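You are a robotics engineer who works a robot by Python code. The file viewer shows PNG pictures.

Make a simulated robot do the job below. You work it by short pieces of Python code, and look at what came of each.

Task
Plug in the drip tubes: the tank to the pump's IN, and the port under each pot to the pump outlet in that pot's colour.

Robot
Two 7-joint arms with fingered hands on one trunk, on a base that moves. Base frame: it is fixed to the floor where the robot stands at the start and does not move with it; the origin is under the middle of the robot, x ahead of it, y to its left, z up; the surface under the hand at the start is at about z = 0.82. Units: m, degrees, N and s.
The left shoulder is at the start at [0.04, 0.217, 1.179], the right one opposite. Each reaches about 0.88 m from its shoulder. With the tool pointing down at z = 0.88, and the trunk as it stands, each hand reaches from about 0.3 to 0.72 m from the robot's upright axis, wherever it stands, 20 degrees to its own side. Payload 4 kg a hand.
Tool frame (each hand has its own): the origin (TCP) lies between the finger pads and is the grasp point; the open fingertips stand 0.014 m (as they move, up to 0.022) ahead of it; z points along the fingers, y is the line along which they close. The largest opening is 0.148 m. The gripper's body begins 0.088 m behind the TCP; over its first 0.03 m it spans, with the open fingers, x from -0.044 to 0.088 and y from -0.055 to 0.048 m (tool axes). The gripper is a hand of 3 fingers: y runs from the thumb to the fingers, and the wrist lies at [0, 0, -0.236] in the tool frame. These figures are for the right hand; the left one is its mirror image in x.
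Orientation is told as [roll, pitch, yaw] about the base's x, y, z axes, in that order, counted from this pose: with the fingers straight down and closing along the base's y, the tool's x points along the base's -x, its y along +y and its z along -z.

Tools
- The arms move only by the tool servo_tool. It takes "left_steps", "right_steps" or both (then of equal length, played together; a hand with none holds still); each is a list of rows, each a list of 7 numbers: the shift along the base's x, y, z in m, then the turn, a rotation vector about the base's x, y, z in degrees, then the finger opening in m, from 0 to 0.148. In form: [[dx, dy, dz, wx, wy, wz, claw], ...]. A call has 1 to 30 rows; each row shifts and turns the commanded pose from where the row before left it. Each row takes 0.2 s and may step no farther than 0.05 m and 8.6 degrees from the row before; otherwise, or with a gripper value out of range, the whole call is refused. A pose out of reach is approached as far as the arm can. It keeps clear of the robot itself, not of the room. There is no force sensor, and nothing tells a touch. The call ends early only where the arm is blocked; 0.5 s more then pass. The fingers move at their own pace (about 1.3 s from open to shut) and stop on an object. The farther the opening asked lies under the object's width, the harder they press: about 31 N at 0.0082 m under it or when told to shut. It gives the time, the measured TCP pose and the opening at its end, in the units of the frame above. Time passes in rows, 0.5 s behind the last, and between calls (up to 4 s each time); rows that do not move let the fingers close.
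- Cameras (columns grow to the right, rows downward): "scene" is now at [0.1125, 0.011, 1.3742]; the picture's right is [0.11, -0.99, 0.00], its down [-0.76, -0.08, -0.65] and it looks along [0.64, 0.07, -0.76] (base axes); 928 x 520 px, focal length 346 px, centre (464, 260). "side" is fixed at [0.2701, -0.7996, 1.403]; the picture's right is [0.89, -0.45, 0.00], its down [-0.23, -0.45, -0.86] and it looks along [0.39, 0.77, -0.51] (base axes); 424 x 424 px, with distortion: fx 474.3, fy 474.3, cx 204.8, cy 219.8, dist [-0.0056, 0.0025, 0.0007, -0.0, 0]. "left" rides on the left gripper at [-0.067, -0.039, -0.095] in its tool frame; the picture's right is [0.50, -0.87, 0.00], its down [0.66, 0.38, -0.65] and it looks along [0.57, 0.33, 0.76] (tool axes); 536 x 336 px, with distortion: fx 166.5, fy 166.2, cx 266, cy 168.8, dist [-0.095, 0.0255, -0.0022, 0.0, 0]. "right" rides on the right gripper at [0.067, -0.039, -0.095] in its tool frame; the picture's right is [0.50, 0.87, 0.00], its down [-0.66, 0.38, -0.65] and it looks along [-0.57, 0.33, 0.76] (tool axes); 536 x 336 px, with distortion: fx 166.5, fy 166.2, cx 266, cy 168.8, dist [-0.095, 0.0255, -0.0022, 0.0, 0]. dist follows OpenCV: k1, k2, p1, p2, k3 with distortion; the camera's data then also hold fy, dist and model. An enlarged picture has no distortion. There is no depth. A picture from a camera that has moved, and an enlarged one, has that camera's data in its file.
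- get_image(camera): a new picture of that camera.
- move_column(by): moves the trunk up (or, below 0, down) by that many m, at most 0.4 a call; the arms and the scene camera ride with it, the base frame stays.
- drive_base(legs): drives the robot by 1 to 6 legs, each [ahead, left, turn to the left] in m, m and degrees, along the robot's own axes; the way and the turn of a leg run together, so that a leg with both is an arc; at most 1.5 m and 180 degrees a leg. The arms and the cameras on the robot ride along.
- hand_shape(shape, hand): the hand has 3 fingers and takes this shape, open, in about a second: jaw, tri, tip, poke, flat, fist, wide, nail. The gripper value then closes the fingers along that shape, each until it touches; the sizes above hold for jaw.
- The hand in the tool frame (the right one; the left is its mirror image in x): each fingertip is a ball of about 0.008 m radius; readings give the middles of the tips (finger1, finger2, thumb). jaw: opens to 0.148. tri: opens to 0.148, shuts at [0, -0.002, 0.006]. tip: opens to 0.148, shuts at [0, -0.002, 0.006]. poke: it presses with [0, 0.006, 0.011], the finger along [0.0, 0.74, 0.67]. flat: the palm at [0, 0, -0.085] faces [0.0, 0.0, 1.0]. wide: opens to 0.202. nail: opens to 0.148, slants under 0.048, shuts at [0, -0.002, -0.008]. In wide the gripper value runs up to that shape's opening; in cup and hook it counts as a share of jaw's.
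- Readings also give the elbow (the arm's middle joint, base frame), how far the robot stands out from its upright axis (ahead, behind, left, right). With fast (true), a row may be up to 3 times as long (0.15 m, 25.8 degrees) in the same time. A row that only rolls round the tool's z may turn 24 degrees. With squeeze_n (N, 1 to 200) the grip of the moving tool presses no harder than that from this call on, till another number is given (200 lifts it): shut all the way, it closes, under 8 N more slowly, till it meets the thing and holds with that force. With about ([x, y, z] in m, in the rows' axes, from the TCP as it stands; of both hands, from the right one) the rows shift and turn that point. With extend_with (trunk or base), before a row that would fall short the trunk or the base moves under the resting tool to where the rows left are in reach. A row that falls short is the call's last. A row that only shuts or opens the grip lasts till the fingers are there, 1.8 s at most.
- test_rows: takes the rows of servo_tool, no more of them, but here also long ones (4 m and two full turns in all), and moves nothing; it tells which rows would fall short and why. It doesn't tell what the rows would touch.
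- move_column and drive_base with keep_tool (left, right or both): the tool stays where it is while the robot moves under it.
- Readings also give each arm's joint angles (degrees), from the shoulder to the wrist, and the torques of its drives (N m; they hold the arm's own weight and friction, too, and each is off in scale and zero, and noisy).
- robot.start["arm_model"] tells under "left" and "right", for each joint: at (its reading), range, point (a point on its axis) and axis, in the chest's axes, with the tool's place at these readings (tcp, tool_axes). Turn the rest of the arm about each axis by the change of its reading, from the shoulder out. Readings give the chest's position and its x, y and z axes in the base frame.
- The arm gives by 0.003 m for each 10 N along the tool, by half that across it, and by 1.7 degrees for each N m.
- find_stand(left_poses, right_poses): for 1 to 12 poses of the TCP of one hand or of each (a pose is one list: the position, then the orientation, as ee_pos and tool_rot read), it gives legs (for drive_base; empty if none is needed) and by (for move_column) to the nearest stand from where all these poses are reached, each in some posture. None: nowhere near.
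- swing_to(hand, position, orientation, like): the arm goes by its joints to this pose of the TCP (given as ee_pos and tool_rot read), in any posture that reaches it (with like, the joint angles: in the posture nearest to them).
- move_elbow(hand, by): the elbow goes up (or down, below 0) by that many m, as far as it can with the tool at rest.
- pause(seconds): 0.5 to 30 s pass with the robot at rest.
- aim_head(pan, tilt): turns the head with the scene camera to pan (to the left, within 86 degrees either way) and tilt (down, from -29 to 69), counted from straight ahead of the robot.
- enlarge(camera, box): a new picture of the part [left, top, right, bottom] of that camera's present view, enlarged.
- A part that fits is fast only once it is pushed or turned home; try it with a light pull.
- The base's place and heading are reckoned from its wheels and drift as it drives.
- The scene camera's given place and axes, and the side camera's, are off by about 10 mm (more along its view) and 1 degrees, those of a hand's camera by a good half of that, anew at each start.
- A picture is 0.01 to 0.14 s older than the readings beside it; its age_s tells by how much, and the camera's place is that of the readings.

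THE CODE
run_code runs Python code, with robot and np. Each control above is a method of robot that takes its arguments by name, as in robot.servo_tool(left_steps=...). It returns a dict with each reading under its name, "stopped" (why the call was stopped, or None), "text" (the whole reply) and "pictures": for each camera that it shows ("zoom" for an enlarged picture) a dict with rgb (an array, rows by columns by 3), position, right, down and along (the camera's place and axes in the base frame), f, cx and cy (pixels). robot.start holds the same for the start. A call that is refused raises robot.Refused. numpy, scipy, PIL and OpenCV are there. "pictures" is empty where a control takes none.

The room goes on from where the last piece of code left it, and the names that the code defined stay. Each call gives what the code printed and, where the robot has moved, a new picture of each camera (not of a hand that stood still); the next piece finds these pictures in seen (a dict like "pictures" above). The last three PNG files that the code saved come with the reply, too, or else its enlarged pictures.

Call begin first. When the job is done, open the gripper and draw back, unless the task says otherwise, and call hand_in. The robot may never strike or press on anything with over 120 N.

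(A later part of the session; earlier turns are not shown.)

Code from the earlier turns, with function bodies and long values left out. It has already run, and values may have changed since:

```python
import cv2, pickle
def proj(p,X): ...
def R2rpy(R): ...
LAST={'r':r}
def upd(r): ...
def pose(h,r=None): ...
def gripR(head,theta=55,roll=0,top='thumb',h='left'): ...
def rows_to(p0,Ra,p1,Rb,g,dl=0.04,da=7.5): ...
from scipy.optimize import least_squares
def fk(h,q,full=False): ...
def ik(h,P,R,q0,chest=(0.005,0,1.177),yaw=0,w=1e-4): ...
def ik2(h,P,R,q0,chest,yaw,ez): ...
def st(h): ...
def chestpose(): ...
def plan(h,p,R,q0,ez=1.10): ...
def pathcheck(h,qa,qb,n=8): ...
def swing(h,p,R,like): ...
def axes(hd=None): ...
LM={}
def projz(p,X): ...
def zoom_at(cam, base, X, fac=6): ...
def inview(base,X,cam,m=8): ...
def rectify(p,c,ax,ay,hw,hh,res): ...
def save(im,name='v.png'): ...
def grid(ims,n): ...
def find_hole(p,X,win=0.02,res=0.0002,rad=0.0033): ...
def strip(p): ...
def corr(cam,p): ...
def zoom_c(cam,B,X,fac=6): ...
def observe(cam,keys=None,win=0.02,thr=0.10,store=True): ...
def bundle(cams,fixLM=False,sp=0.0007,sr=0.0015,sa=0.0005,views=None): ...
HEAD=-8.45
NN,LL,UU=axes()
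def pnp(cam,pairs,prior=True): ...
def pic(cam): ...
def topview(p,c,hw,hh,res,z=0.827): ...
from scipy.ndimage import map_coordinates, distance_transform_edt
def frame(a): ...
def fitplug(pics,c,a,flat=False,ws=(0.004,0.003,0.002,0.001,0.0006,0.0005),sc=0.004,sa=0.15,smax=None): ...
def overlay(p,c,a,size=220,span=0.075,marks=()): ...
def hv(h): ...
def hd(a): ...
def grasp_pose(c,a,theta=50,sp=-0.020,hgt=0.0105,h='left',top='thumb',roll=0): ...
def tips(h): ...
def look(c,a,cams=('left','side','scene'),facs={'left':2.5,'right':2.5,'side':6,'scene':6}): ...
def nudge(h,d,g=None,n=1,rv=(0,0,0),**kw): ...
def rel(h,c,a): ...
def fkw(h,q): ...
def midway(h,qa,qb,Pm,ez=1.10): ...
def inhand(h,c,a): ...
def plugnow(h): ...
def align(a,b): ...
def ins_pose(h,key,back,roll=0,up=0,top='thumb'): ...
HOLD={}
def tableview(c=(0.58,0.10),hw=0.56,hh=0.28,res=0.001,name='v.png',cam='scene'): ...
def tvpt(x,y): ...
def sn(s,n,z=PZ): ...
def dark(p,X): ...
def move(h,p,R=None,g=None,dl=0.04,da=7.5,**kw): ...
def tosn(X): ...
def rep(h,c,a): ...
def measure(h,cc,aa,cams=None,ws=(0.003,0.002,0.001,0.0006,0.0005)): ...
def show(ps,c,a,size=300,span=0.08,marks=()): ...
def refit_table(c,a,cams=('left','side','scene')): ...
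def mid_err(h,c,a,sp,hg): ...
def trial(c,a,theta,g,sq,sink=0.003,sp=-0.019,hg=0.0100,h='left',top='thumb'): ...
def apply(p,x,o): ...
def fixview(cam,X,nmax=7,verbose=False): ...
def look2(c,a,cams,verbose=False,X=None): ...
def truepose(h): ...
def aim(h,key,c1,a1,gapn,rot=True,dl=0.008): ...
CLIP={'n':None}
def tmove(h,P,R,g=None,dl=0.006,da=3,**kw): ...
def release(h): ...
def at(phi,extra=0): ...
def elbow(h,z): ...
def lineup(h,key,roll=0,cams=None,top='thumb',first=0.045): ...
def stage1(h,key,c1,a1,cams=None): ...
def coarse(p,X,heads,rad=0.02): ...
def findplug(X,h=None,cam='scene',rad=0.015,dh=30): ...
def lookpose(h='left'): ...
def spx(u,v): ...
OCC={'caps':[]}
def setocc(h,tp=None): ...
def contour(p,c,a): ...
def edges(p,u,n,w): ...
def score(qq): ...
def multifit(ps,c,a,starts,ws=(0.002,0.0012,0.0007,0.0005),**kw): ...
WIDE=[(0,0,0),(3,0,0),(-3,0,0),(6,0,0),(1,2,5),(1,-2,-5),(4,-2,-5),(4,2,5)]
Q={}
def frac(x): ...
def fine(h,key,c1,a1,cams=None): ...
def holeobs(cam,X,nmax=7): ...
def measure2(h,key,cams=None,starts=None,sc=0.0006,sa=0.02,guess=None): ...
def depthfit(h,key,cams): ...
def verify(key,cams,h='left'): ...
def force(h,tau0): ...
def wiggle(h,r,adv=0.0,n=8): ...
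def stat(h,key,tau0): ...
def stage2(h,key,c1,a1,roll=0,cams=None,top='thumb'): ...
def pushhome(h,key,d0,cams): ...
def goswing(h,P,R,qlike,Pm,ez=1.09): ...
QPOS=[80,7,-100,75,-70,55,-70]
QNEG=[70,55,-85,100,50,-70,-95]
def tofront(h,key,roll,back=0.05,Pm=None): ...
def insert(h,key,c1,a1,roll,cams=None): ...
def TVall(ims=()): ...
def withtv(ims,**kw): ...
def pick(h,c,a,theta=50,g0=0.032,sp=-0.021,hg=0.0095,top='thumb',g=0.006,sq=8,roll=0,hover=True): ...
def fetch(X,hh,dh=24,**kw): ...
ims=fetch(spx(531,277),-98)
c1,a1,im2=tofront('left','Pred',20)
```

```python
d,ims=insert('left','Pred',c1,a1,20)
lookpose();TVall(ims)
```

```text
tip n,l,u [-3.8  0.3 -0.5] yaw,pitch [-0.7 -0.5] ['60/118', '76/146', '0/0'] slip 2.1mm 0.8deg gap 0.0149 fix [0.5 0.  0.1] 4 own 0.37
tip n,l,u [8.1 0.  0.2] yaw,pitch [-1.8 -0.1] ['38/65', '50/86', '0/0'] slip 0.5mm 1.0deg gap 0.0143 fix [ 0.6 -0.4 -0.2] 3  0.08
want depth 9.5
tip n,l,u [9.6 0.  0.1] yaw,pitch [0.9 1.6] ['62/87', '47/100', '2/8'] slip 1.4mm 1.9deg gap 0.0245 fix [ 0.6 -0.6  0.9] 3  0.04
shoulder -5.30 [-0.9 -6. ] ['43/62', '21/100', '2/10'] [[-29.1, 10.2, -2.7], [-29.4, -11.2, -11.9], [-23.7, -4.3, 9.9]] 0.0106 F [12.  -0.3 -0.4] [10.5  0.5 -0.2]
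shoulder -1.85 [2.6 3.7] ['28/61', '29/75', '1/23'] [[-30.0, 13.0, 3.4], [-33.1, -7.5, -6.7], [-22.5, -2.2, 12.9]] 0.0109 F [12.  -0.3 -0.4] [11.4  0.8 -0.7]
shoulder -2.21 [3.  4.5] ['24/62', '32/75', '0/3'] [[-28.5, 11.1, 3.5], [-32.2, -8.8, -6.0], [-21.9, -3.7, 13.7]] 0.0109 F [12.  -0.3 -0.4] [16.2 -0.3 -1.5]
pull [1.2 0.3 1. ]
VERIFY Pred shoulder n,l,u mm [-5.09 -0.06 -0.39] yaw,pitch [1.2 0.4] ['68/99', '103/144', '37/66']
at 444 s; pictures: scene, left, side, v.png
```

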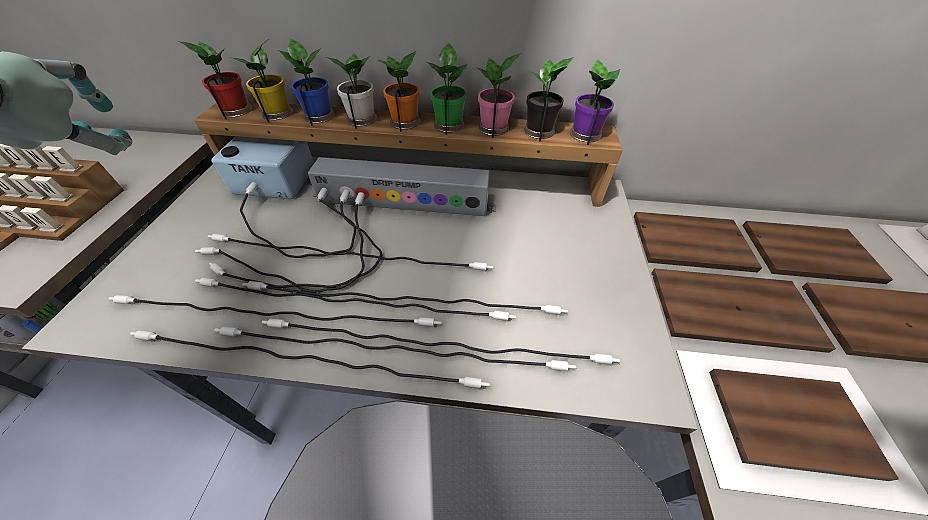

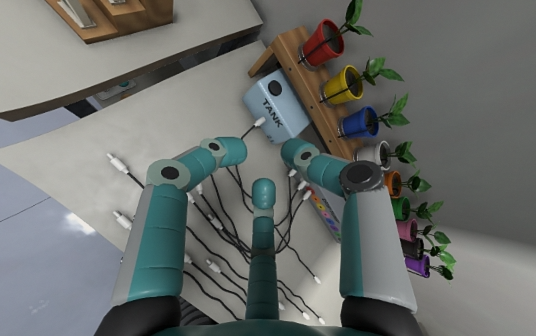

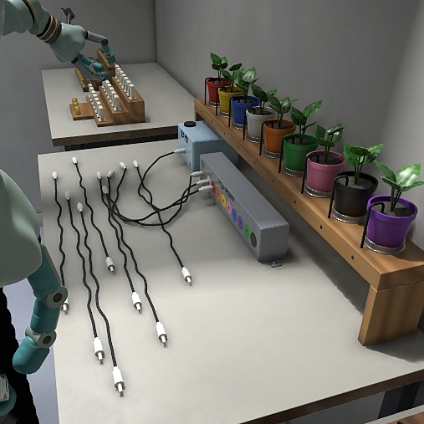

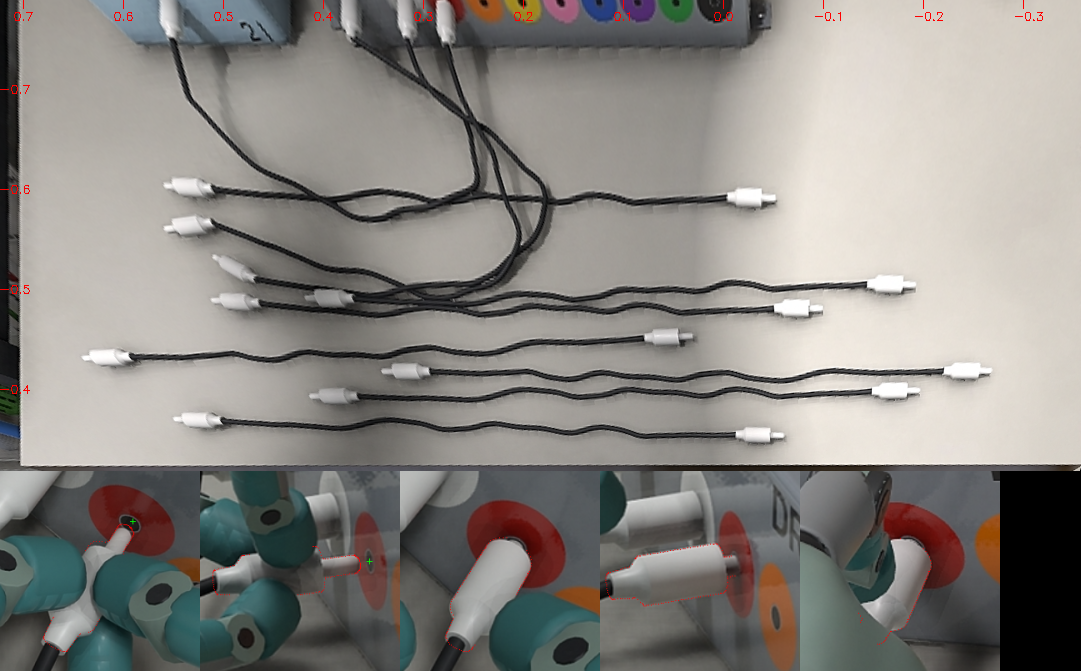

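```python
def fithole(ps,key,d,ws=(0.0015,0.001,0.0006,0.0005)):
    H=LM[key];x=np.array([d,0,0.025,0,0.])
    def get(x):
        a=NN+x[1]*LL+x[2]*UU;a/=np.linalg.norm(a);return H+0.004*NN+x[3]*LL+x[4]*UU+(x[0]-0.004)*a,a
    for w in ws:
        c,a=get(x);data=[]
        for p in ps:
            pts,u,n=contour(p,c,a);k=p['f']/((c-p['position'])@p['along'])
            if len(pts)<3: data.append((p,pts,u,n,k,0));continue
            t,ok=edges(p,u,n,max(2,int(w*k)));data.append((p,pts[ok],(u+t[:,None]*n)[ok],n[ok],k,len(ok)))
        def f(x):
            cc,aa=get(x);f1,f2=frame(aa);M=np.stack([aa,f1,f2],1);r=[np.zeros(0)]
            for p,pts,ue,n,k,_ in data:
                if len(pts): e=((proj(p,cc+pts@M.T)-ue)*n).sum(1)/k/(w*0.35);r.append(np.sign(e)*np.sqrt(np.log1p(e*e))*0.6)
            return np.r_[np.concatenate(r),x[1]/0.02,(x[2]-0.025)/0.02,x[3]/0.00015,x[4]/0.00015,(x[0]-d)/0.003]
        s=least_squares(f,x,x_scale=[1e-3,0.03,0.03,1e-3,1e-3],max_nfev=10);x=s.x
    q=[];j=0
    for dd in data:
        r=s.fun[j:j+len(dd[1])];j+=len(dd[1]);q.append('%d/%d'%((np.abs(r)<0.6*np.sqrt(np.log1p((0.0003/(w*0.35))**2))).sum(),dd[5]))
    return (*get(x),q)
def depthfit(h,key,cams):
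    CLIP['n']=LM[key]@NN;ps=look2(LM[key],NN,cams)
    if h: setocc(h,truepose(h))
    else: OCC['caps']=[]
    res=[fithole(ps,key,d) for d in (0.0003,-0.0038,-0.006)];res.sort(key=lambda t:-score(t[2]))
    return (*res[0],ps)
def pushhome(h,key,d0,cams):
    tau0=np.array(LAST['r'][h+'_joint torques'])
    nudge(h,[0,0,0],g=0.0,squeeze_n=8)
    push=-d0-0.004+0.008
    nudge(h,NN*push+0.001*UU,n=int(push/0.0012)+1);F=force(h,tau0)
    for i in range(4):
        wiggle(h,0.0025,0.001 if i==0 else 0.002)
        c1,a1,qq,ps=depthfit(h,key,cams);d=(c1-LM[key])@NN;F2=force(h,tau0)
        print('shoulder %.2f'%(d*1e3),np.round([hd(a1)-HEAD,np.degrees(np.arcsin(a1[2]))],1),qq,rel(h,c1,a1),LAST['r'][h+'_finger_gap'],'F',F,F2)
        if d>-0.0010 or F2[0]>28: break
    ims=show(ps,c1,a1,220,0.06)
    back=float(np.clip((F2[0]+(3.5 if d>-0.001 else -2))/2.0,2,10))*1e-3
    nudge(h,-NN*back,n=4);print('pull',force(h,tau0))
    nudge(h,[0,0,0],g=0.020);nudge(h,-NN*0.03+UU*0.012,n=4)
    d,im2=verify(key,cams,h)
    return d,ims[:2]+im2
def pushpose(h,key,d0,roll,top='thumb'):
    R=gripR(HEAD,60,roll,top,h);mid=np.array([0,0.0055,0.005]) if top=='thumb' else np.array([(0.0048 if h=='left' else -0.0048),-0.00275,0.005])
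    return LM[key]+(d0-0.0325)*NN+0.0003*UU-R@mid,R
def stage2(h,key,c1,a1,roll=0,cams=None,top='thumb'):
    CLIP['n']=LM[key]@NN;d0=(c1-LM[key])@NN;cams=cams or (h,'side','scene')
    nudge(h,[0,0,0],g=0.022);nudge(h,-0.006*NN,g=0.025,n=2)
    c1,a1,ps=measure2(h,key,cams,guess=(LM[key]+d0*NN,NN))
    d0=(c1-LM[key])@NN
    if d0<-0.0115 or max(frac(x) for x in Q['qq'])<0.45: save(grid(show(ps,c1,a1),3));raise RuntimeError('plug not in the hole')
    tmove(h,*pushpose(h,key,d0,roll,top))
    return pushhome(h,key,d0,cams)
def repush(h,key,d0,roll,cams=None):
    cams=cams or (h,'side','scene');Pp,R=pushpose(h,key,d0,roll);CLIP['n']=LM[key]@NN
    move(h,Pp-0.035*NN+0.04*UU,R,0.025);move(h,Pp-0.012*NN+0.005*UU,R,0.025,dl=0.01)
    c1,a1,ps=measure2(h,key,cams,guess=(LM[key]+d0*NN,NN));d0=(c1-LM[key])@NN
    tmove(h,*pushpose(h,key,d0,roll));return pushhome(h,key,d0,cams)
d,ims=repush('left','Pred',-0.005,18);save(grid(ims,5))
```

```text
tip n,l,u [8.8 0.1 0. ] yaw,pitch [1.3 0.8] ['77/109', '97/142', '32/44'] slip 1.0mm 1.5deg gap 0.0255 fix [-0.3 -0.4  0.9] 5  0.07
shoulder 0.30 [-0.3  2.8] ['35/54', '40/72', '15/23'] [[-31.1, 10.7, 4.2], [-32.5, -9.1, -2.2], [-23.3, -2.4, 15.4]] 0.0097 F [14.4 -0.3 -0.7] [ 9.8 -0.9 -0.9]
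pull [-2.6 -0.9  0.9]
VERIFY Pred shoulder n,l,u mm [ 0.47 -0.05 -0.21] yaw,pitch [1.  1.2] ['103/125', '85/139', '38/75']
at 458 s; pictures: scene, left, side, v.png
```

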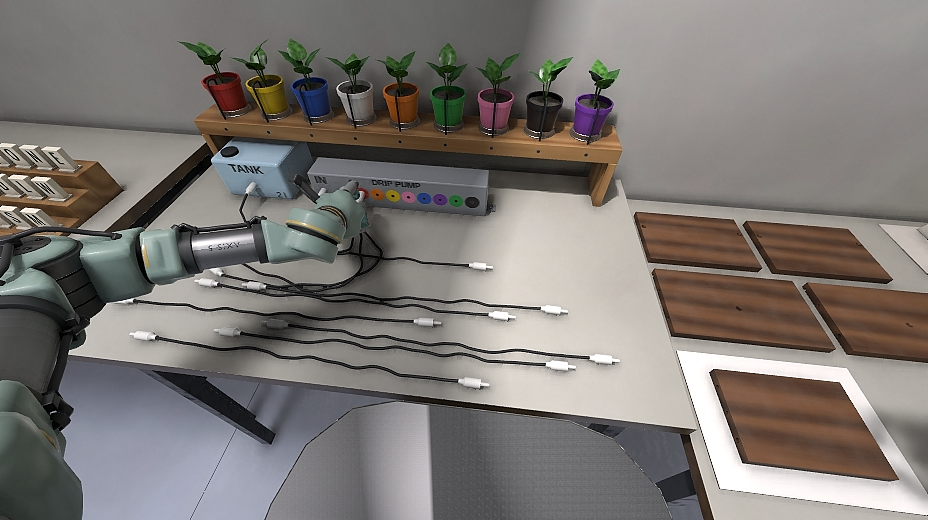

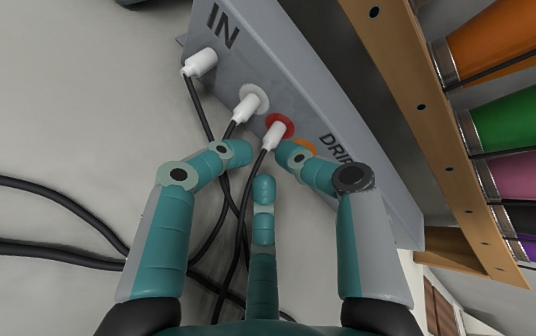

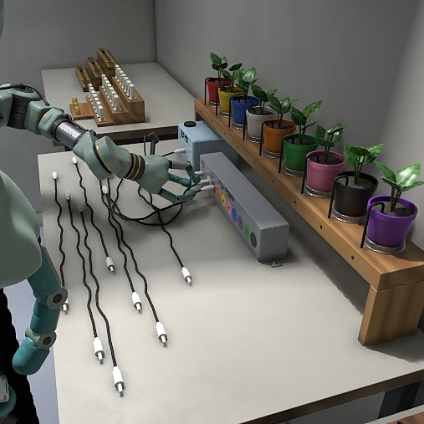

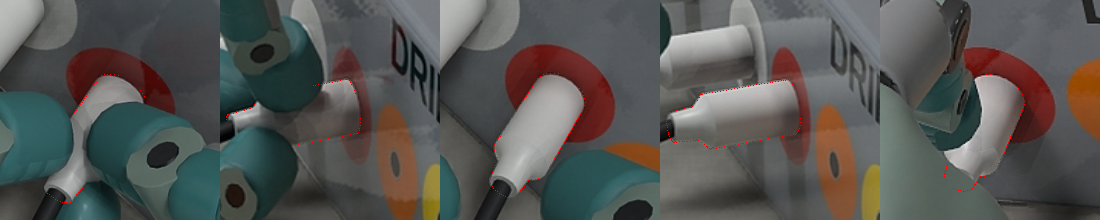

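```python
lookpose()
ims=fetch(spx(554,310),-100)
c1,a1,im2=tofront('left','Porange',18);save(grid(ims+im2[:2],5))
d,im3=insert('left','Porange',c1,a1,18)
lookpose();TVall(im3)
```

```text
found [-0.1775  0.505   0.8268] head -99.9 ['156/200']
leg [ 76.  69. -92. 114. -29.   6. -76.] zmin 1.000 zmax 1.143 nmax 0.655
leg [ 80.  23. -86. 100. -95.  51. -36.] zmin 0.941 zmax 1.000 nmax 0.580
left [0.4774, -0.2314, 0.9395] [-50.3, 0.0, -10.0] gap 0.0289 q [80.4, 23.2, -86.0, 101.1, -96.0, 50.9, -34.5] elb [0.455, 0.2213, 1.0882] chest [0.0302, -0.0545, 1.1439]
down [[-19.9, 20.0, 2.5], [-20.4, -21.4, 3.5], [2.7, 0.0, 29.9]] [-0.5  1.5 -0.3]
shut [[-18.8, 11.5, 4.1], [-17.4, -12.9, 4.3], [-10.5, -0.8, 16.1]] 0.014 [-0.3  1.2  0.9]
held ['59/122', '96/99'] [ 0.2 -5.4 20.7] [[-19.8, 12.5, 1.4], [-18.4, -11.9, 1.7], [-11.9, 0.1, 13.8]] 0.0137 width 24.4
leg [  83.   51. -107.  110.  -47.   -6.  -50.] zmin 0.909 zmax 0.950 nmax 0.600
leg [ 78.  48. -92. 115.  53. -95. -84.] zmin 0.912 zmax 0.997 nmax 0.692
left [0.6736, 0.1216, 0.912] [-51.0, -18.0, 81.3] gap 0.0138 q [77.9, 47.7, -91.5, 116.0, 53.6, -96.6, -83.1] elb [0.3919, 0.3655, 1.0906] chest [0.0311, -0.0538, 1.1463]
left [0.702, 0.1177, 0.871] [-50.9, -18.2, 81.4] gap 0.0144 q [74.3, 44.6, -92.7, 106.7, 46.6, -88.1, -86.5] elb [0.3992, 0.3524, 1.0672] chest [0.0312, -0.054, 1.1463]
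tip n,l,u [-35.1   0.6   2.5] yaw,pitch [ 0.9 -0.3] ['93/123', '93/142', '0/0'] slip 0.6mm 1.1deg gap 0.0144 fix [1.3 0.2 0.5] 5 own 0.14
[[-21.8, 10.4, 6.2], [-22.0, -13.1, -2.0], [-14.1, -5.2, 14.0]]
tip n,l,u [-2.8  0.3 -1.1] yaw,pitch [ 1.5 -1.3] ['62/121', '53/141', '0/0'] slip 2.2mm 1.9deg gap 0.0127 fix [ 1.2  0.5 -0.1] 4 own 0.07
Traceback (most recent call last):
  File "code77", line 5, in <module>
    d,im3=insert('left','Porange',c1,a1,18)
          ~~~~~~^^^^^^^^^^^^^^^^^^^^^^^^^^^
  File "code73", line 3, in insert
    c1,a1,ims=fine(h,key,c1,a1,cams)
              ~~~~^^^^^^^^^^^^^^^^^^
  File "code62", line 9, in fine
    save(grid(show(ps,c1,a1,330,0.065,[LM[key]]),3));raise RuntimeError('doubtful fit')
                                                     ^^^^^^^^^^^^^^^^^^^^^^^^^^^^^^^^^^
RuntimeError: doubtful fit
at 489 s; pictures: scene, left, side, v.png
```

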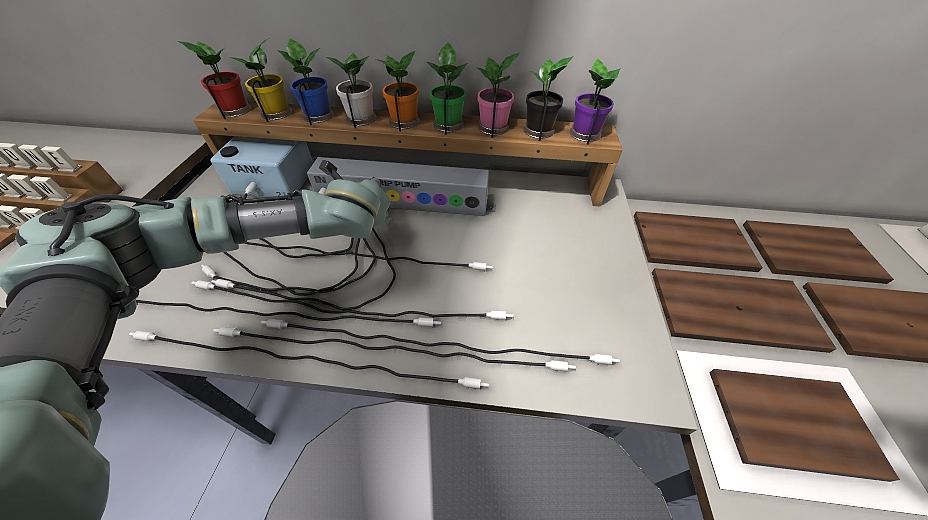

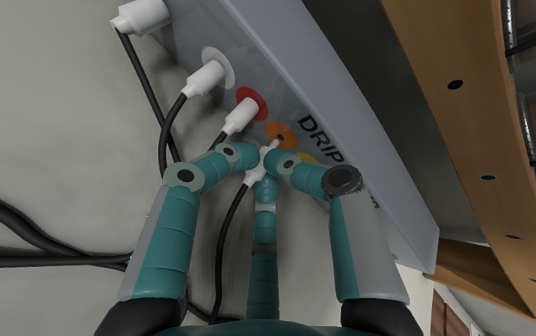

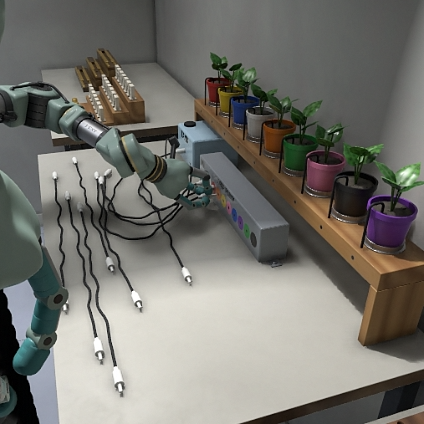

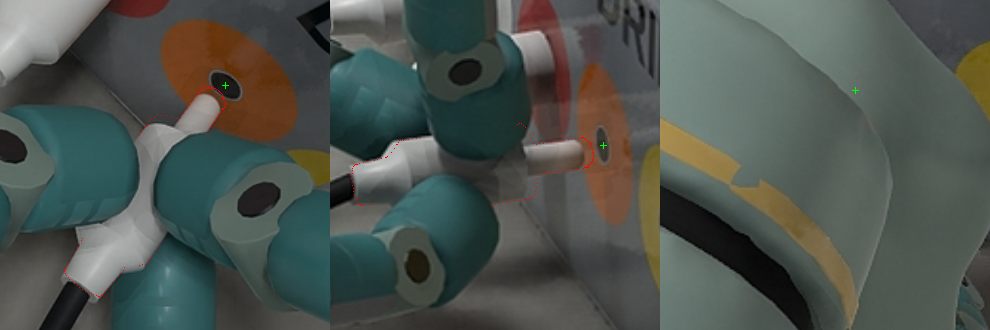

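```python
def edges(p,u,n,w):
    if '_c' not in p:
        im=cv2.GaussianBlur(p['rgb'].astype(np.float32),(0,0),0.8);p['_c']=[np.ascontiguousarray(im[...,i]) for i in range(3)]
    t=np.arange(-w-3,w+3.01,0.5);X=u[:,None,:]+t[None,:,None]*n[:,None,:];co=[X[...,1]-0.5,X[...,0]-0.5]
    I=np.stack([map_coordinates(ch,co,order=1,mode='nearest') for ch in p['_c']],-1)
    D=I[:,4:-8]-I[:,8:-4];G=np.linalg.norm(D,axis=-1)/1.73;ins=I[:,:-12];out=I[:,12:];tt=t[6:-6]
    sat=(ins.max(-1)-ins.min(-1))/(ins.max(-1)+1);so=(out.max(-1)-out.min(-1))/(out.max(-1)+1)
    sc=np.sqrt(G)*np.where((D[...,0]>0)|(so>sat+0.1),1,0.6)*((sat<0.14)|((sat<0.33)&(so>sat+0.08)))*(ins.min(-1)>55)*np.exp(-0.5*(tt/(0.8*w))**2)
    j=sc.argmax(1);ar=np.arange(len(u))
    for _ in range(3):
        jl=np.clip(j-1,0,len(tt)-1);jr=np.clip(j+1,0,len(tt)-1)
        j=np.where(G[ar,jl]>G[ar,j],jl,np.where(G[ar,jr]>G[ar,j],jr,j))
    return tt[j],(G[ar,j]>7)&(sc.max(1)>0)
def fine(h,key,c1,a1,cams=None):
    for i in range(4):
        aim(h,key,c1,a1,0.004)
        c1,a1,ps=measure2(h,key,cams);t=c1+0.0138*a1-LM[key]
        def bad(): 
            fr=sorted(frac(x) for x in Q['qq'] if int(x.split('/')[1])>25);return len(fr)<2 or fr[-2]<0.5
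        if bad():
            c1,a1,ps=measure2(h,key,cams,starts=[(0,0,0),(-1.5,0,0),(1.5,0,0),(0,1.5,2),(0,-1.5,-2)]);t=c1+0.0138*a1-LM[key]
        if Q['slip']>0.003 or Q['ang']>3.5 or bad():
            save(grid(show(ps,c1,a1,330,0.065,[LM[key]]),3));raise RuntimeError('doubtful fit')
        if np.hypot(t@LL,t[2])<0.0008 and a1@NN>np.cos(np.radians(2.5)): break
    return c1,a1,show(ps,c1,a1,240,0.065,[LM[key]])
HS=('left','side')
c1,a1,ps=measure2('left','Porange',HS,starts=[(0,0,0),(-1.5,0,0),(0,1.5,2)]);save(grid(show(ps,c1,a1),2))
d,im3=insert('left','Porange',c1,a1,18,HS)
lookpose();TVall(im3)
```

```text
tip n,l,u [-4.4  0.2 -1.4] yaw,pitch [ 1.3 -1.6] ['93/118', '93/147'] slip 1.6mm 0.2deg gap 0.0127 fix [1.3 0.5 0.5] 4 own 0.12
tip n,l,u [-3.7 -0.2  0.8] yaw,pitch [-0.5  1. ] ['92/122', '84/141'] slip 2.5mm 1.2deg gap 0.0138 fix [1.1 0.  1. ] 4 own 0.12
tip n,l,u [-3.5  0.3 -0.7] yaw,pitch [ 0.3 -1.1] ['88/121', '78/146'] slip 2.5mm 1.1deg gap 0.013 fix [ 0.1  0.5 -0.9] 4 own 0.22
tip n,l,u [ 9.3 -0.3  0.3] yaw,pitch [1.  0.2] ['47/69', '41/84'] slip 1.5mm 1.3deg gap 0.0139 fix [0.1 0.7 0.2] 3  0.08
want depth 9.5
tip n,l,u [ 9.3 -0.   0.2] yaw,pitch [1.6 1.1] ['83/109', '61/101'] slip 1.4mm 2.0deg gap 0.0263 fix [1.2 0.3 0. ] 4  0.06
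shoulder -3.68 [1.6 3. ] ['41/61', '43/76'] [[-28.0, 11.2, 5.2], [-30.6, -12.8, -1.6], [-21.5, -4.7, 14.0]] 0.0111 F [13.6 -0.4 -1.3] [11.5 -0.3 -0.7]
shoulder -1.61 [1.9 2.8] ['38/62', '35/66'] [[-29.8, 11.7, 5.0], [-32.3, -11.1, -0.2], [-23.4, -4.2, 13.8]] 0.0113 F [13.6 -0.4 -1.3] [12.5 -1.1 -2. ]
shoulder 0.15 [1.7 3. ] ['44/62', '30/69'] [[-29.4, 11.3, 5.5], [-30.9, -12.7, -1.4], [-22.9, -4.6, 14.3]] 0.011 F [13.6 -0.4 -1.3] [12.3 -0.8 -1.6]
pull [ 1.8 -0.1 -0.7]
VERIFY Porange shoulder n,l,u mm [ 0.3  -0.14 -0.2 ] yaw,pitch [1.3 1.7] ['108/129', '96/137']
at 514 s; pictures: scene, left, side, v.png
```

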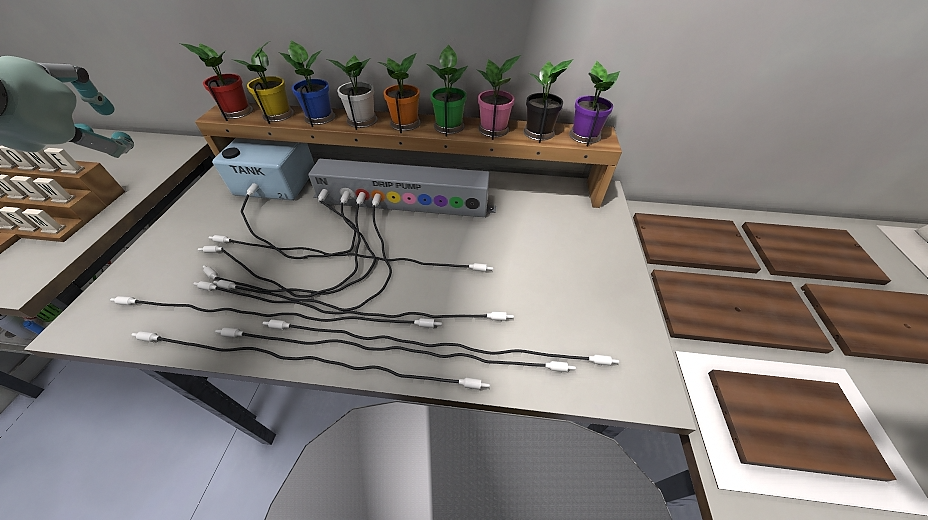

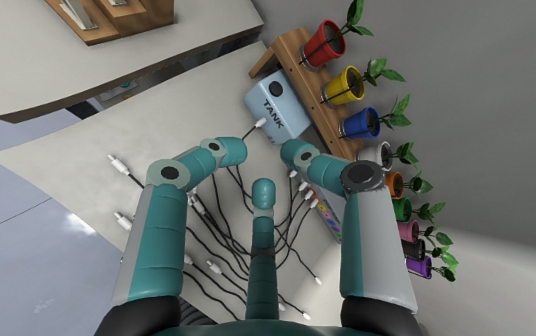

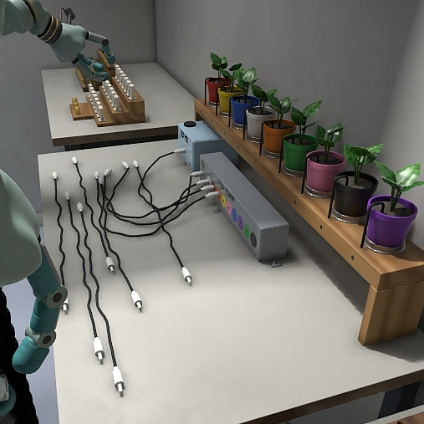

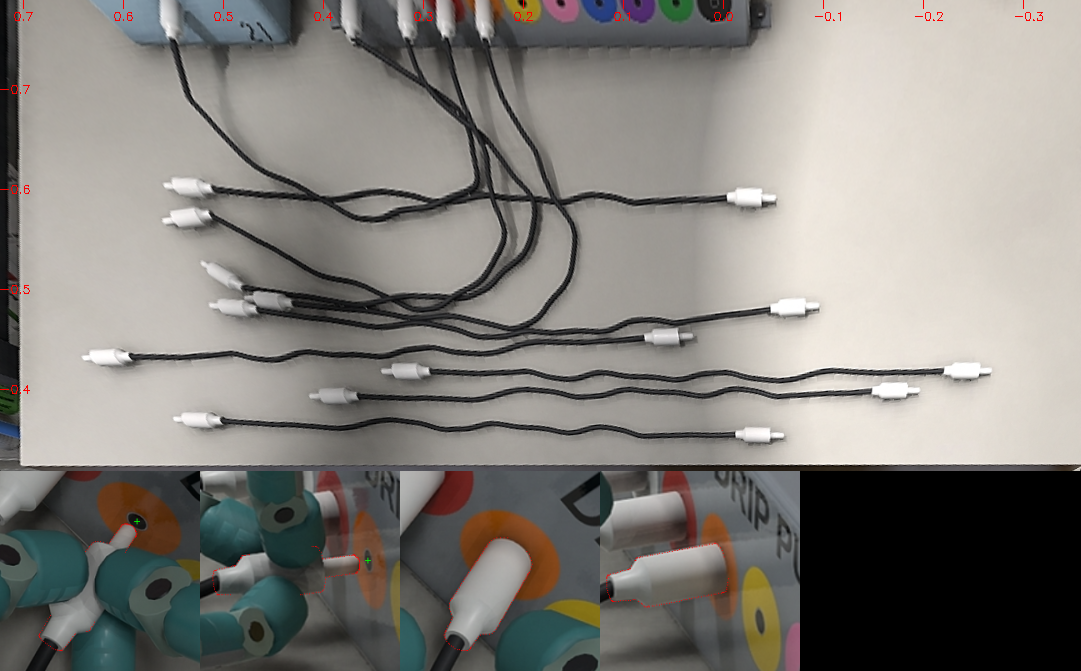

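```python
def doplug(X,hh,key,roll,cams=HS,**kw):
    ims=fetch(X,hh,**kw)
    c1,a1,im2=tofront('left',key,roll);save(grid(ims+im2[:2],5));LAST['ca']=(c1,a1)
    fr=sorted(frac(x) for x in Q['qq'] if int(x.split('/')[1])>25)
    if len(fr)<2 or fr[-2]<0.5: raise RuntimeError('first fit doubtful')
    d,im3=insert('left',key,c1,a1,roll,cams)
    lookpose();TVall(im3)
doplug(spx(481,267),-99,'Pyellow',18)
```

```text
found [-0.0378  0.5917  0.8268] head -99.1 ['163/234']
leg [ 67.  76. -83. 113.  -8.   6. -97.] zmin 1.000 zmax 1.126 nmax 0.639
leg [ 78.  34. -80.  83. -80.  67. -72.] zmin 0.941 zmax 1.005 nmax 0.592
left [0.583, -0.1059, 0.9413] [-49.9, 0.1, -8.9] gap 0.0304 q [77.8, 34.3, -79.3, 84.6, -81.5, 67.0, -70.6] elb [0.4337, 0.2901, 1.0856] chest [0.0315, -0.0538, 1.1477]
down [[-20.9, 20.3, 3.1], [-20.5, -20.6, 1.6], [1.9, -0.6, 28.8]] [-0.4  1.3 -1.6]
shut [[-18.4, 14.7, 1.3], [-17.7, -10.1, 1.8], [-9.8, 1.6, 14.1]] 0.0141 [-0.6  0.1  0.3]
held ['66/126', '87/102'] [-2.7 -6.5 21.5] [[-19.9, 10.6, 0.7], [-19.8, -14.2, 1.2], [-12.4, -2.5, 14.2]] 0.0134 width 24.8
leg [  81.   58. -104.  112.  -28.   -6.  -70.] zmin 0.908 zmax 0.953 nmax 0.600
leg [  78.   43.  -93.  115.   56. -101.  -78.] zmin 0.912 zmax 0.973 nmax 0.683
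left [0.6683, 0.0858, 0.9121] [-51.0, -18.0, 81.4] gap 0.0148 q [79.4, 42.5, -93.1, 115.8, 56.6, -102.1, -77.4] elb [0.4137, 0.3391, 1.0909] chest [0.0301, -0.0535, 1.1438]
left [0.6969, 0.0817, 0.8727] [-50.9, -18.0, 81.4] gap 0.014 q [75.9, 39.8, -94.4, 106.7, 49.1, -93.2, -81.6] elb [0.414, 0.325, 1.0689] chest [0.0302, -0.0536, 1.1438]
tip n,l,u [-33.5   2.3   1.1] yaw,pitch [ 4.1 -4.8] ['102/117', '91/135', '0/0'] slip 3.1mm 6.3deg gap 0.014 fix [1.7 0.6 0.7] 6 own 0.13
[[-21.9, 11.0, 8.4], [-22.8, -13.2, -0.6], [-17.0, -5.1, 14.5]]
tip n,l,u [-4.1  0.1 -0.1] yaw,pitch [ 1.1 -0.2] ['86/116', '86/142'] slip 1.0mm 0.5deg gap 0.014 fix [ 0.7 -1.1  1.3] 5 own 0.07
tip n,l,u [7.8 0.  0. ] yaw,pitch [0.8 0.3] ['48/69', '49/88'] slip 1.7mm 0.5deg gap 0.0135 fix [ 0.9 -0.4  1.2] 4  0.13
want depth 9.5
tip n,l,u [9.6 0.1 0.3] yaw,pitch [2.5 0.5] ['73/96', '56/95'] slip 0.9mm 2.5deg gap 0.025 fix [ 1.3 -0.1 -0.1] 4  0.02
shoulder 0.13 [-0.   3.3] ['45/56', '37/70'] [[-32.1, 10.0, 4.3], [-32.6, -7.8, -3.3], [-23.6, -3.8, 14.1]] 0.0065 F [18.8 -0.3 -2.3] [11.7 -0.4 -2. ]
pull [-3.   0.2  0.1]
VERIFY Pyellow shoulder n,l,u mm [ 0.37 -0.11 -0.09] yaw,pitch [1.  0.8] ['108/129', '101/136']
at 562 s; pictures: scene, side, v.png
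```

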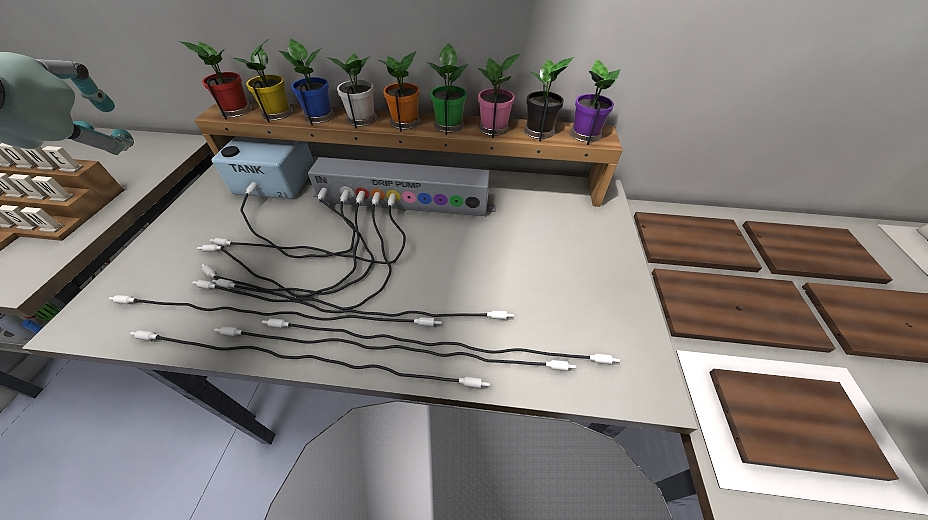

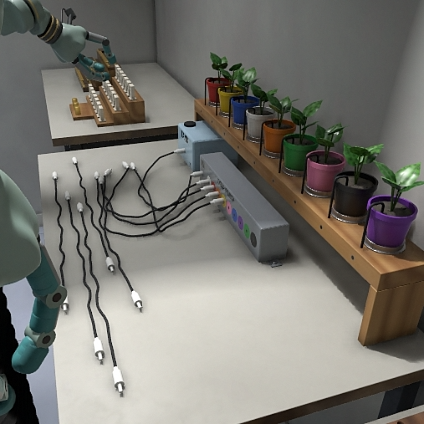

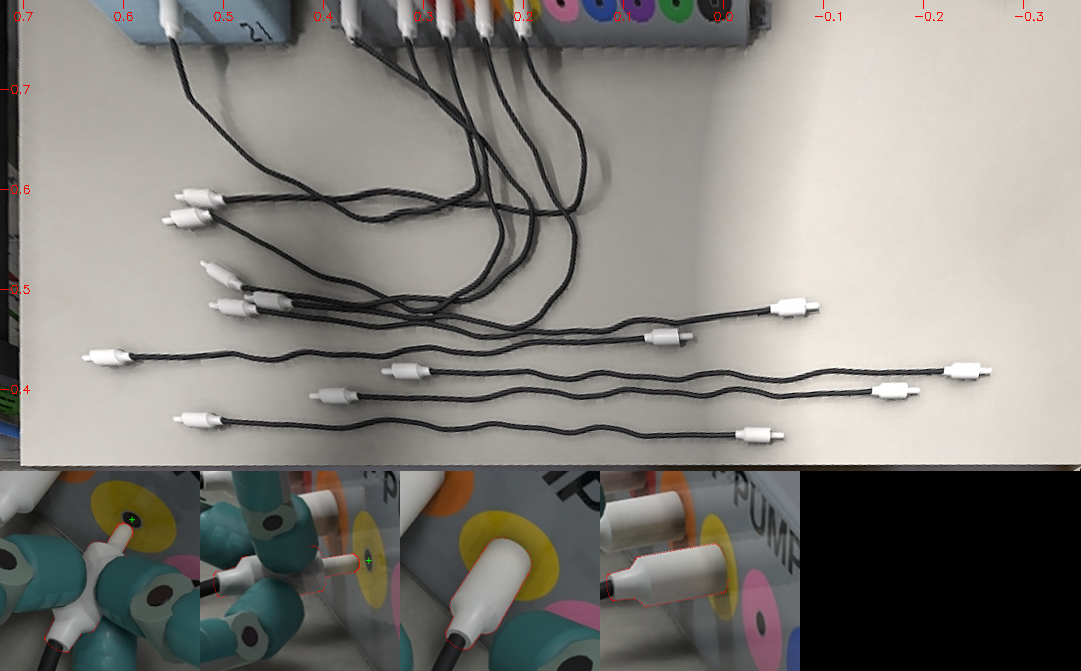

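```python
for s_,n_,hh in [(0.625,0.432,84),(0.534,0.37,80),(0.40,0.393,82),(0.327,0.418,82),(0.53,0.59,82),(0.53,0.59,100),(0.55,0.55,120)]:
    P,R=grasp_pose(sn(s_,n_),hv(hh))
    for ez in (1.12,1.0):
        q,e1,e2=plan('left',P,R,[60,60,-70,110,30,-120,-30],ez);print(s_,n_,hh,np.round(q),round(e1,4),round(e2,1),np.round(fkw('left',q)[2][3],2))
save(np.zeros((8,8,3),np.uint8))
```

```text
0.625 0.432 84 [  82.   72. -110.   97.   79. -113.  -15.] 0.0 0.0 [0.28 0.47 1.12]
0.625 0.432 84 [  25.   64.  -30.   97.   69. -136.  -26.] 0.0 0.0 [0.24 0.46 1.  ]
0.534 0.37 80 [  83.   74. -115.  122.   89. -133.   13.] 0.0 0.0 [0.27 0.48 1.12]
0.534 0.37 80 [  24.   71.  -43.  122.   98. -161.   16.] 0.0 0.0 [0.22 0.48 1.03]
0.4 0.393 82 [  87.   51. -120.  125.  122. -151.   52.] 0.0 0.0 [0.38 0.39 1.12]
0.4 0.393 82 [  83.   52. -114.  125.  129. -161.   59.] 0.0 0.0 [0.37 0.39 1.1 ]
0.327 0.418 82 [  87.   38. -119.  119.  133. -152.   60.] 0.0 0.0 [0.43 0.31 1.12]
0.327 0.418 82 [  85.   39. -115.  119.  139. -161.   67.] 0.0 0.0 [0.42 0.32 1.11]
0.53 0.59 82 [  87.   43. -118.   69.   89. -107.  -20.] 0.0 0.0 [0.41 0.34 1.12]
0.53 0.59 82 [  56.   42.  -54.   69.   63. -133.  -29.] 0.0 0.0 [0.37 0.34 1.  ]
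0.53 0.59 100 [  89.   26. -144.   39.  119.  -98.  -25.] 0.0 0.0 [0.45 0.25 1.12]
0.53 0.59 100 [  59.   25.  -29.   39.   35. -131.  -35.] 0.0 0.0 [0.42 0.25 1.  ]
0.55 0.55 120 [  73.   24.  -64.   11.   63. -120.  -25.] 0.0025 3.4 [0.44 0.23 1.06]
0.55 0.55 120 [  73.   24.  -64.   11.   64. -120.  -25.] 0.0025 3.4 [0.44 0.23 1.06]
at 562 s; pictures: v.png
```

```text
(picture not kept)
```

```python
def fetch(X,hh,dh=24,**kw):
    OCC['caps']=[];c,a,ims=findplug(X,hh,dh=dh);save(ims[0]);P,R=grasp_pose(c,a)
    if hd(a)<-62 and hd(a)>-170: goswing('left',P+[0,0,0.10],R,QPOS,sn(0.5*(P@LL+0.45),0.58,1.0))
    else:
        move('left',P+[0,0,0.12],R,0.032)
        if hd(a)>40: elbow('left',1.17)
        st('left')
    return ims+pick('left',c,a,**kw)
ims=fetch(spx(122,300),84);st('left');save(grid(ims,3))
p,R=pose('left');move('left',p+[0,0,0.05],R)
move('left',sn(0.16,0.54,0.95),gripR(5,51,10),dl=0.025,da=5)
c1,a1,im2=tofront('left','Ppink',18);save(grid(ims+im2[:2],5))
```

```text
found [0.6252 0.4319 0.8268] head 83.6 ['123/170']
left [0.5182, 0.5357, 0.9579] [-50.3, -0.2, 173.6] gap 0.0334 q [90.3, 77.4, -100.7, 103.9, 91.5, -131.9, -15.0] elb [0.2524, 0.4872, 1.1596] chest [0.0313, -0.0513, 1.1647]
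down [[-22.1, 21.4, 0.4], [-21.3, -20.8, 1.6], [2.0, -0.4, 28.9]] [-0.3 -0.2 -1.6]
shut [[-17.1, 13.3, 2.3], [-17.6, -13.2, 2.6], [-8.7, 0.1, 13.6]] 0.0128 [-2.2 -2.7  1.3]
held ['75/122', '5/17'] [ 3.1 -4.  23.5] [[-22.5, 14.7, 1.6], [-20.8, -12.2, 2.9], [-14.2, 1.9, 14.6]] 0.0129 width 26.9
left [0.5165, 0.5327, 0.8826] [-49.8, -0.1, 173.2] gap 0.0129 q [81.7, 75.7, -100.8, 102.2, 83.7, -122.7, -14.7] elb [0.2616, 0.483, 1.1229] chest [0.0295, -0.0528, 1.1486]
left [0.6928, 0.0463, 0.8718] [-51.2, -17.8, 81.3] gap 0.0123 q [77.1, 34.7, -96.9, 105.5, 50.7, -96.5, -76.8] elb [0.4281, 0.2937, 1.0763] chest [0.0309, -0.0543, 1.147]
tip n,l,u [-36.7  -0.8   0.7] yaw,pitch [-1.  -4.2] ['86/118', '104/142', '0/0'] slip 2.9mm 4.5deg gap 0.0123 fix [-0.5  0.9  1.2] 5 own 0.09
[[-20.3, 11.8, 5.2], [-19.7, -13.0, -1.2], [-12.2, -4.3, 13.7]]
at 587 s; pictures: scene, left, side, v.png
```

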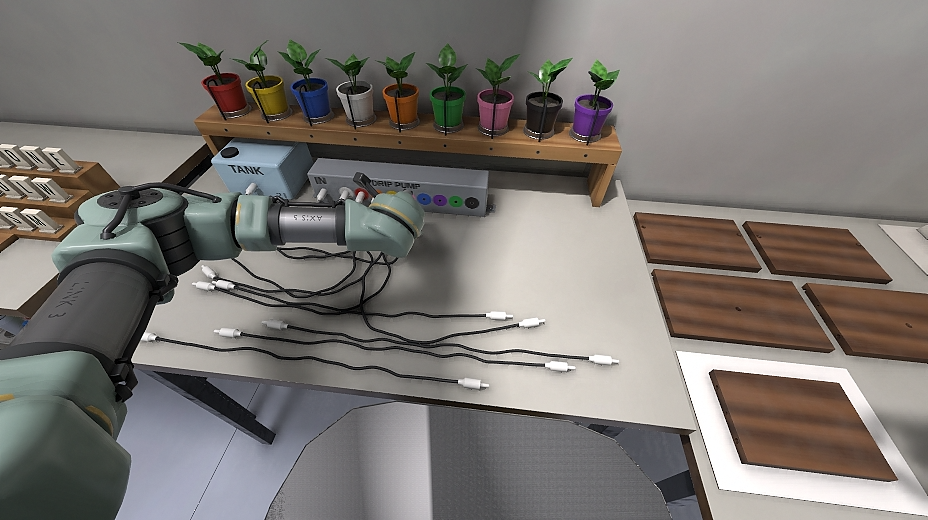

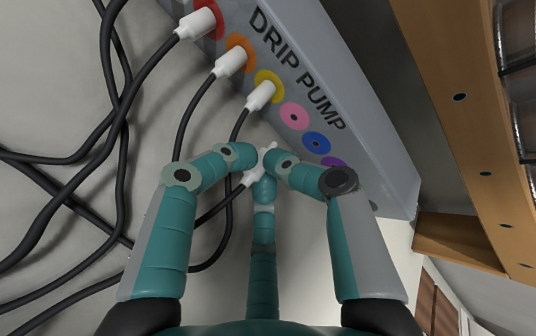

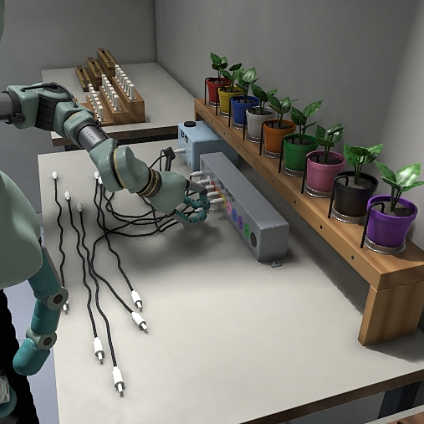

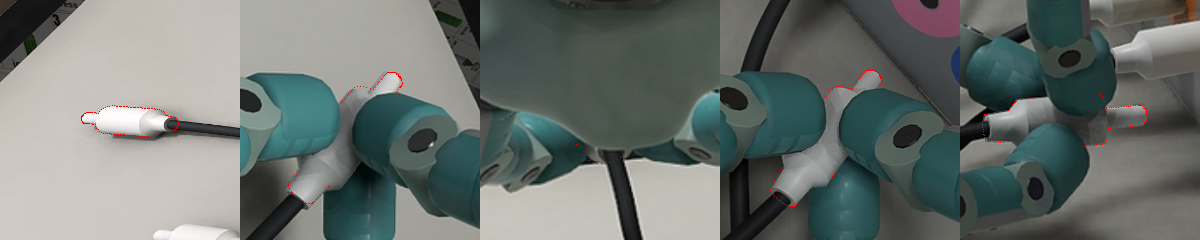

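```python
d,im3=insert('left','Ppink',c1,a1,18,HS)
lookpose();TVall(im3)
```

```text
tip n,l,u [-4.5 -0.1 -0.7] yaw,pitch [ 0.5 -1.3] ['90/118', '92/138'] slip 2.2mm 1.1deg gap 0.0123 fix [-0.3 -0.4  1. ] 4 own 0.20
tip n,l,u [10.1 -0.   0.3] yaw,pitch [ 1.2 -0.2] ['48/64', '40/74'] slip 1.9mm 1.3deg gap 0.0121 fix [-0.5 -0.7  0. ] 4  0.03
want depth 9.5
tip n,l,u [10.1  0.2  0.2] yaw,pitch [0.7 0.4] ['80/109', '62/111'] slip 2.1mm 0.8deg gap 0.0263 fix [-0.7 -1.8  0.1] 6  0.10
shoulder -0.98 [-1.   2.7] ['40/61', '33/75'] [[-28.3, 11.6, 4.1], [-29.5, -10.9, -4.2], [-20.8, -2.4, 13.4]] 0.0084 F [12.5 -0.9 -0.5] [ 9.   0.3 -0.1]
pull [0.8 0.4 0.6]
VERIFY Ppink shoulder n,l,u mm [-0.61  0.12 -0.05] yaw,pitch [-1.   0.8] ['104/117', '97/133']
at 613 s; pictures: scene, left, side, v.png
```

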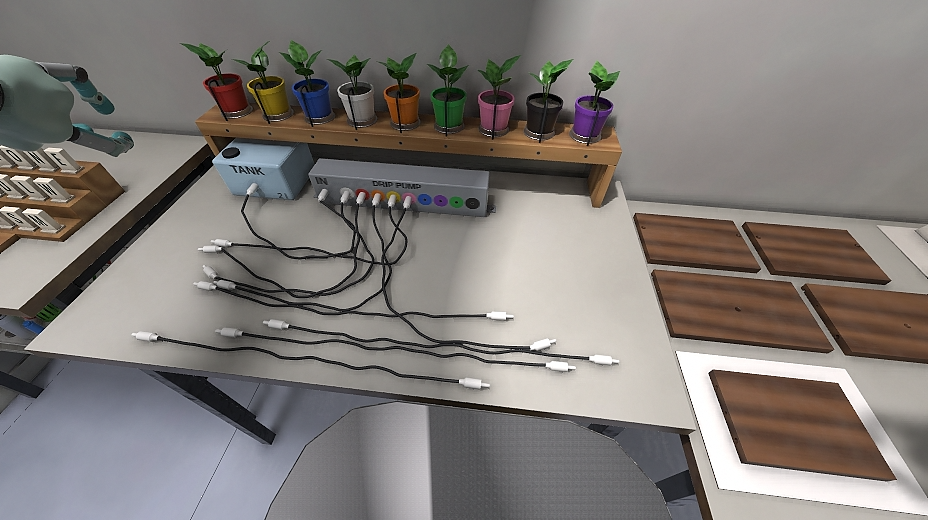

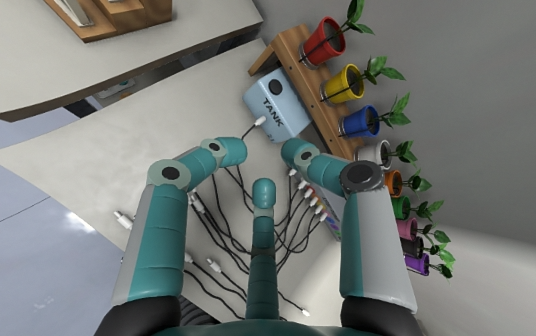

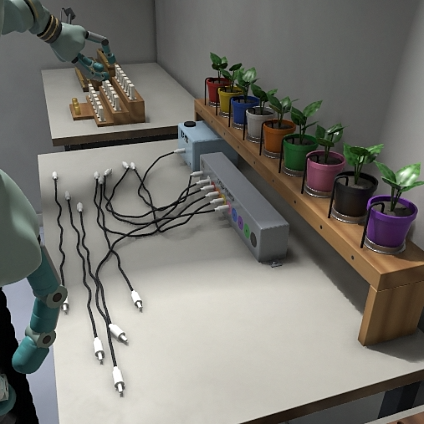

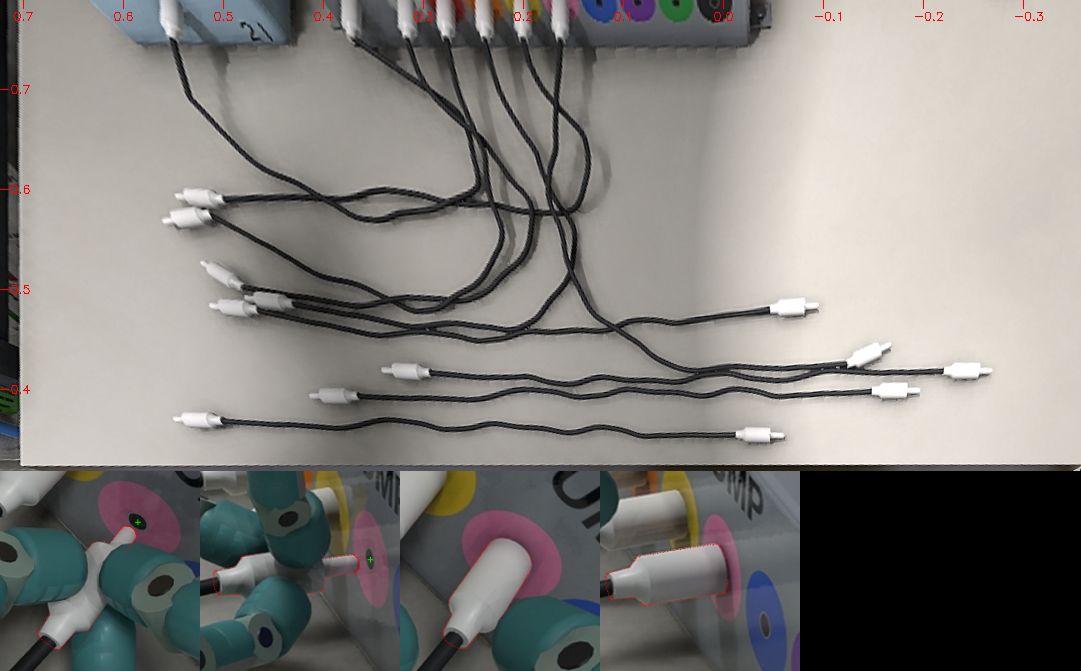

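```python
def pushhome(h,key,d0,cams):
    tau0=np.array(LAST['r'][h+'_joint torques'])
    nudge(h,[0,0,0],g=0.0,squeeze_n=10)
    push=max(-d0-0.004,-0.001)+0.0085
    nudge(h,NN*push+0.001*UU,n=int(push/0.0012)+1);F=force(h,tau0)
    for i in range(4):
        wiggle(h,0.0025,0.001 if i==0 else 0.002)
        c1,a1,qq,ps=depthfit(h,key,cams);d=(c1-LM[key])@NN;F2=force(h,tau0)
        print('shoulder %.2f'%(d*1e3),np.round([hd(a1)-HEAD,np.degrees(np.arcsin(a1[2]))],1),qq,rel(h,c1,a1),LAST['r'][h+'_finger_gap'],'F',F,F2)
        if (d>-0.0003 and F2[0]>9) or F2[0]>24: break
    ims=show(ps,c1,a1,220,0.06)
    back=float(np.clip((F2[0]+(3.5 if d>-0.0005 else -2))/2.0,2,10))*1e-3
    nudge(h,-NN*back,n=4);print('pull',force(h,tau0))
    nudge(h,[0,0,0],g=0.020);nudge(h,-NN*0.03+UU*0.012,n=4)
    d,im2=verify(key,cams,h)
    return d,ims[:2]+im2
def pushpose(h,key,d0,roll,top='thumb'):
    R=gripR(HEAD,60,roll,top,h);mid=np.array([0,0.0055,0.005]) if top=='thumb' else np.array([(0.0048 if h=='left' else -0.0048),-0.00275,0.005])
    return LM[key]+(d0-0.033)*NN+0.0003*UU-R@mid,R
d,ims=repush('left','Ppink',-0.0006,18,HS);save(grid(ims,4))
```

```text
tip n,l,u [13.3  0.1  0.1] yaw,pitch [-1.  1.] ['70/101', '92/132'] slip 0.6mm 1.6deg gap 0.0239 fix [-0.3  0.3  0.3] 4  0.12
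shoulder 0.07 [-0.6  1.9] ['51/61', '31/65'] [[-32.8, 9.1, 2.9], [-31.9, -10.1, -1.7], [-25.4, -6.1, 12.7]] 0.0087 F [13.9  0.1 -1. ] [14.5  0.5 -1.4]
pull [-1.3  1.9  0.7]
VERIFY Ppink shoulder n,l,u mm [ 0.58  0.08 -0.05] yaw,pitch [-0.1  0.4] ['103/128', '89/130']
at 627 s; pictures: scene, left, side, v.png
```

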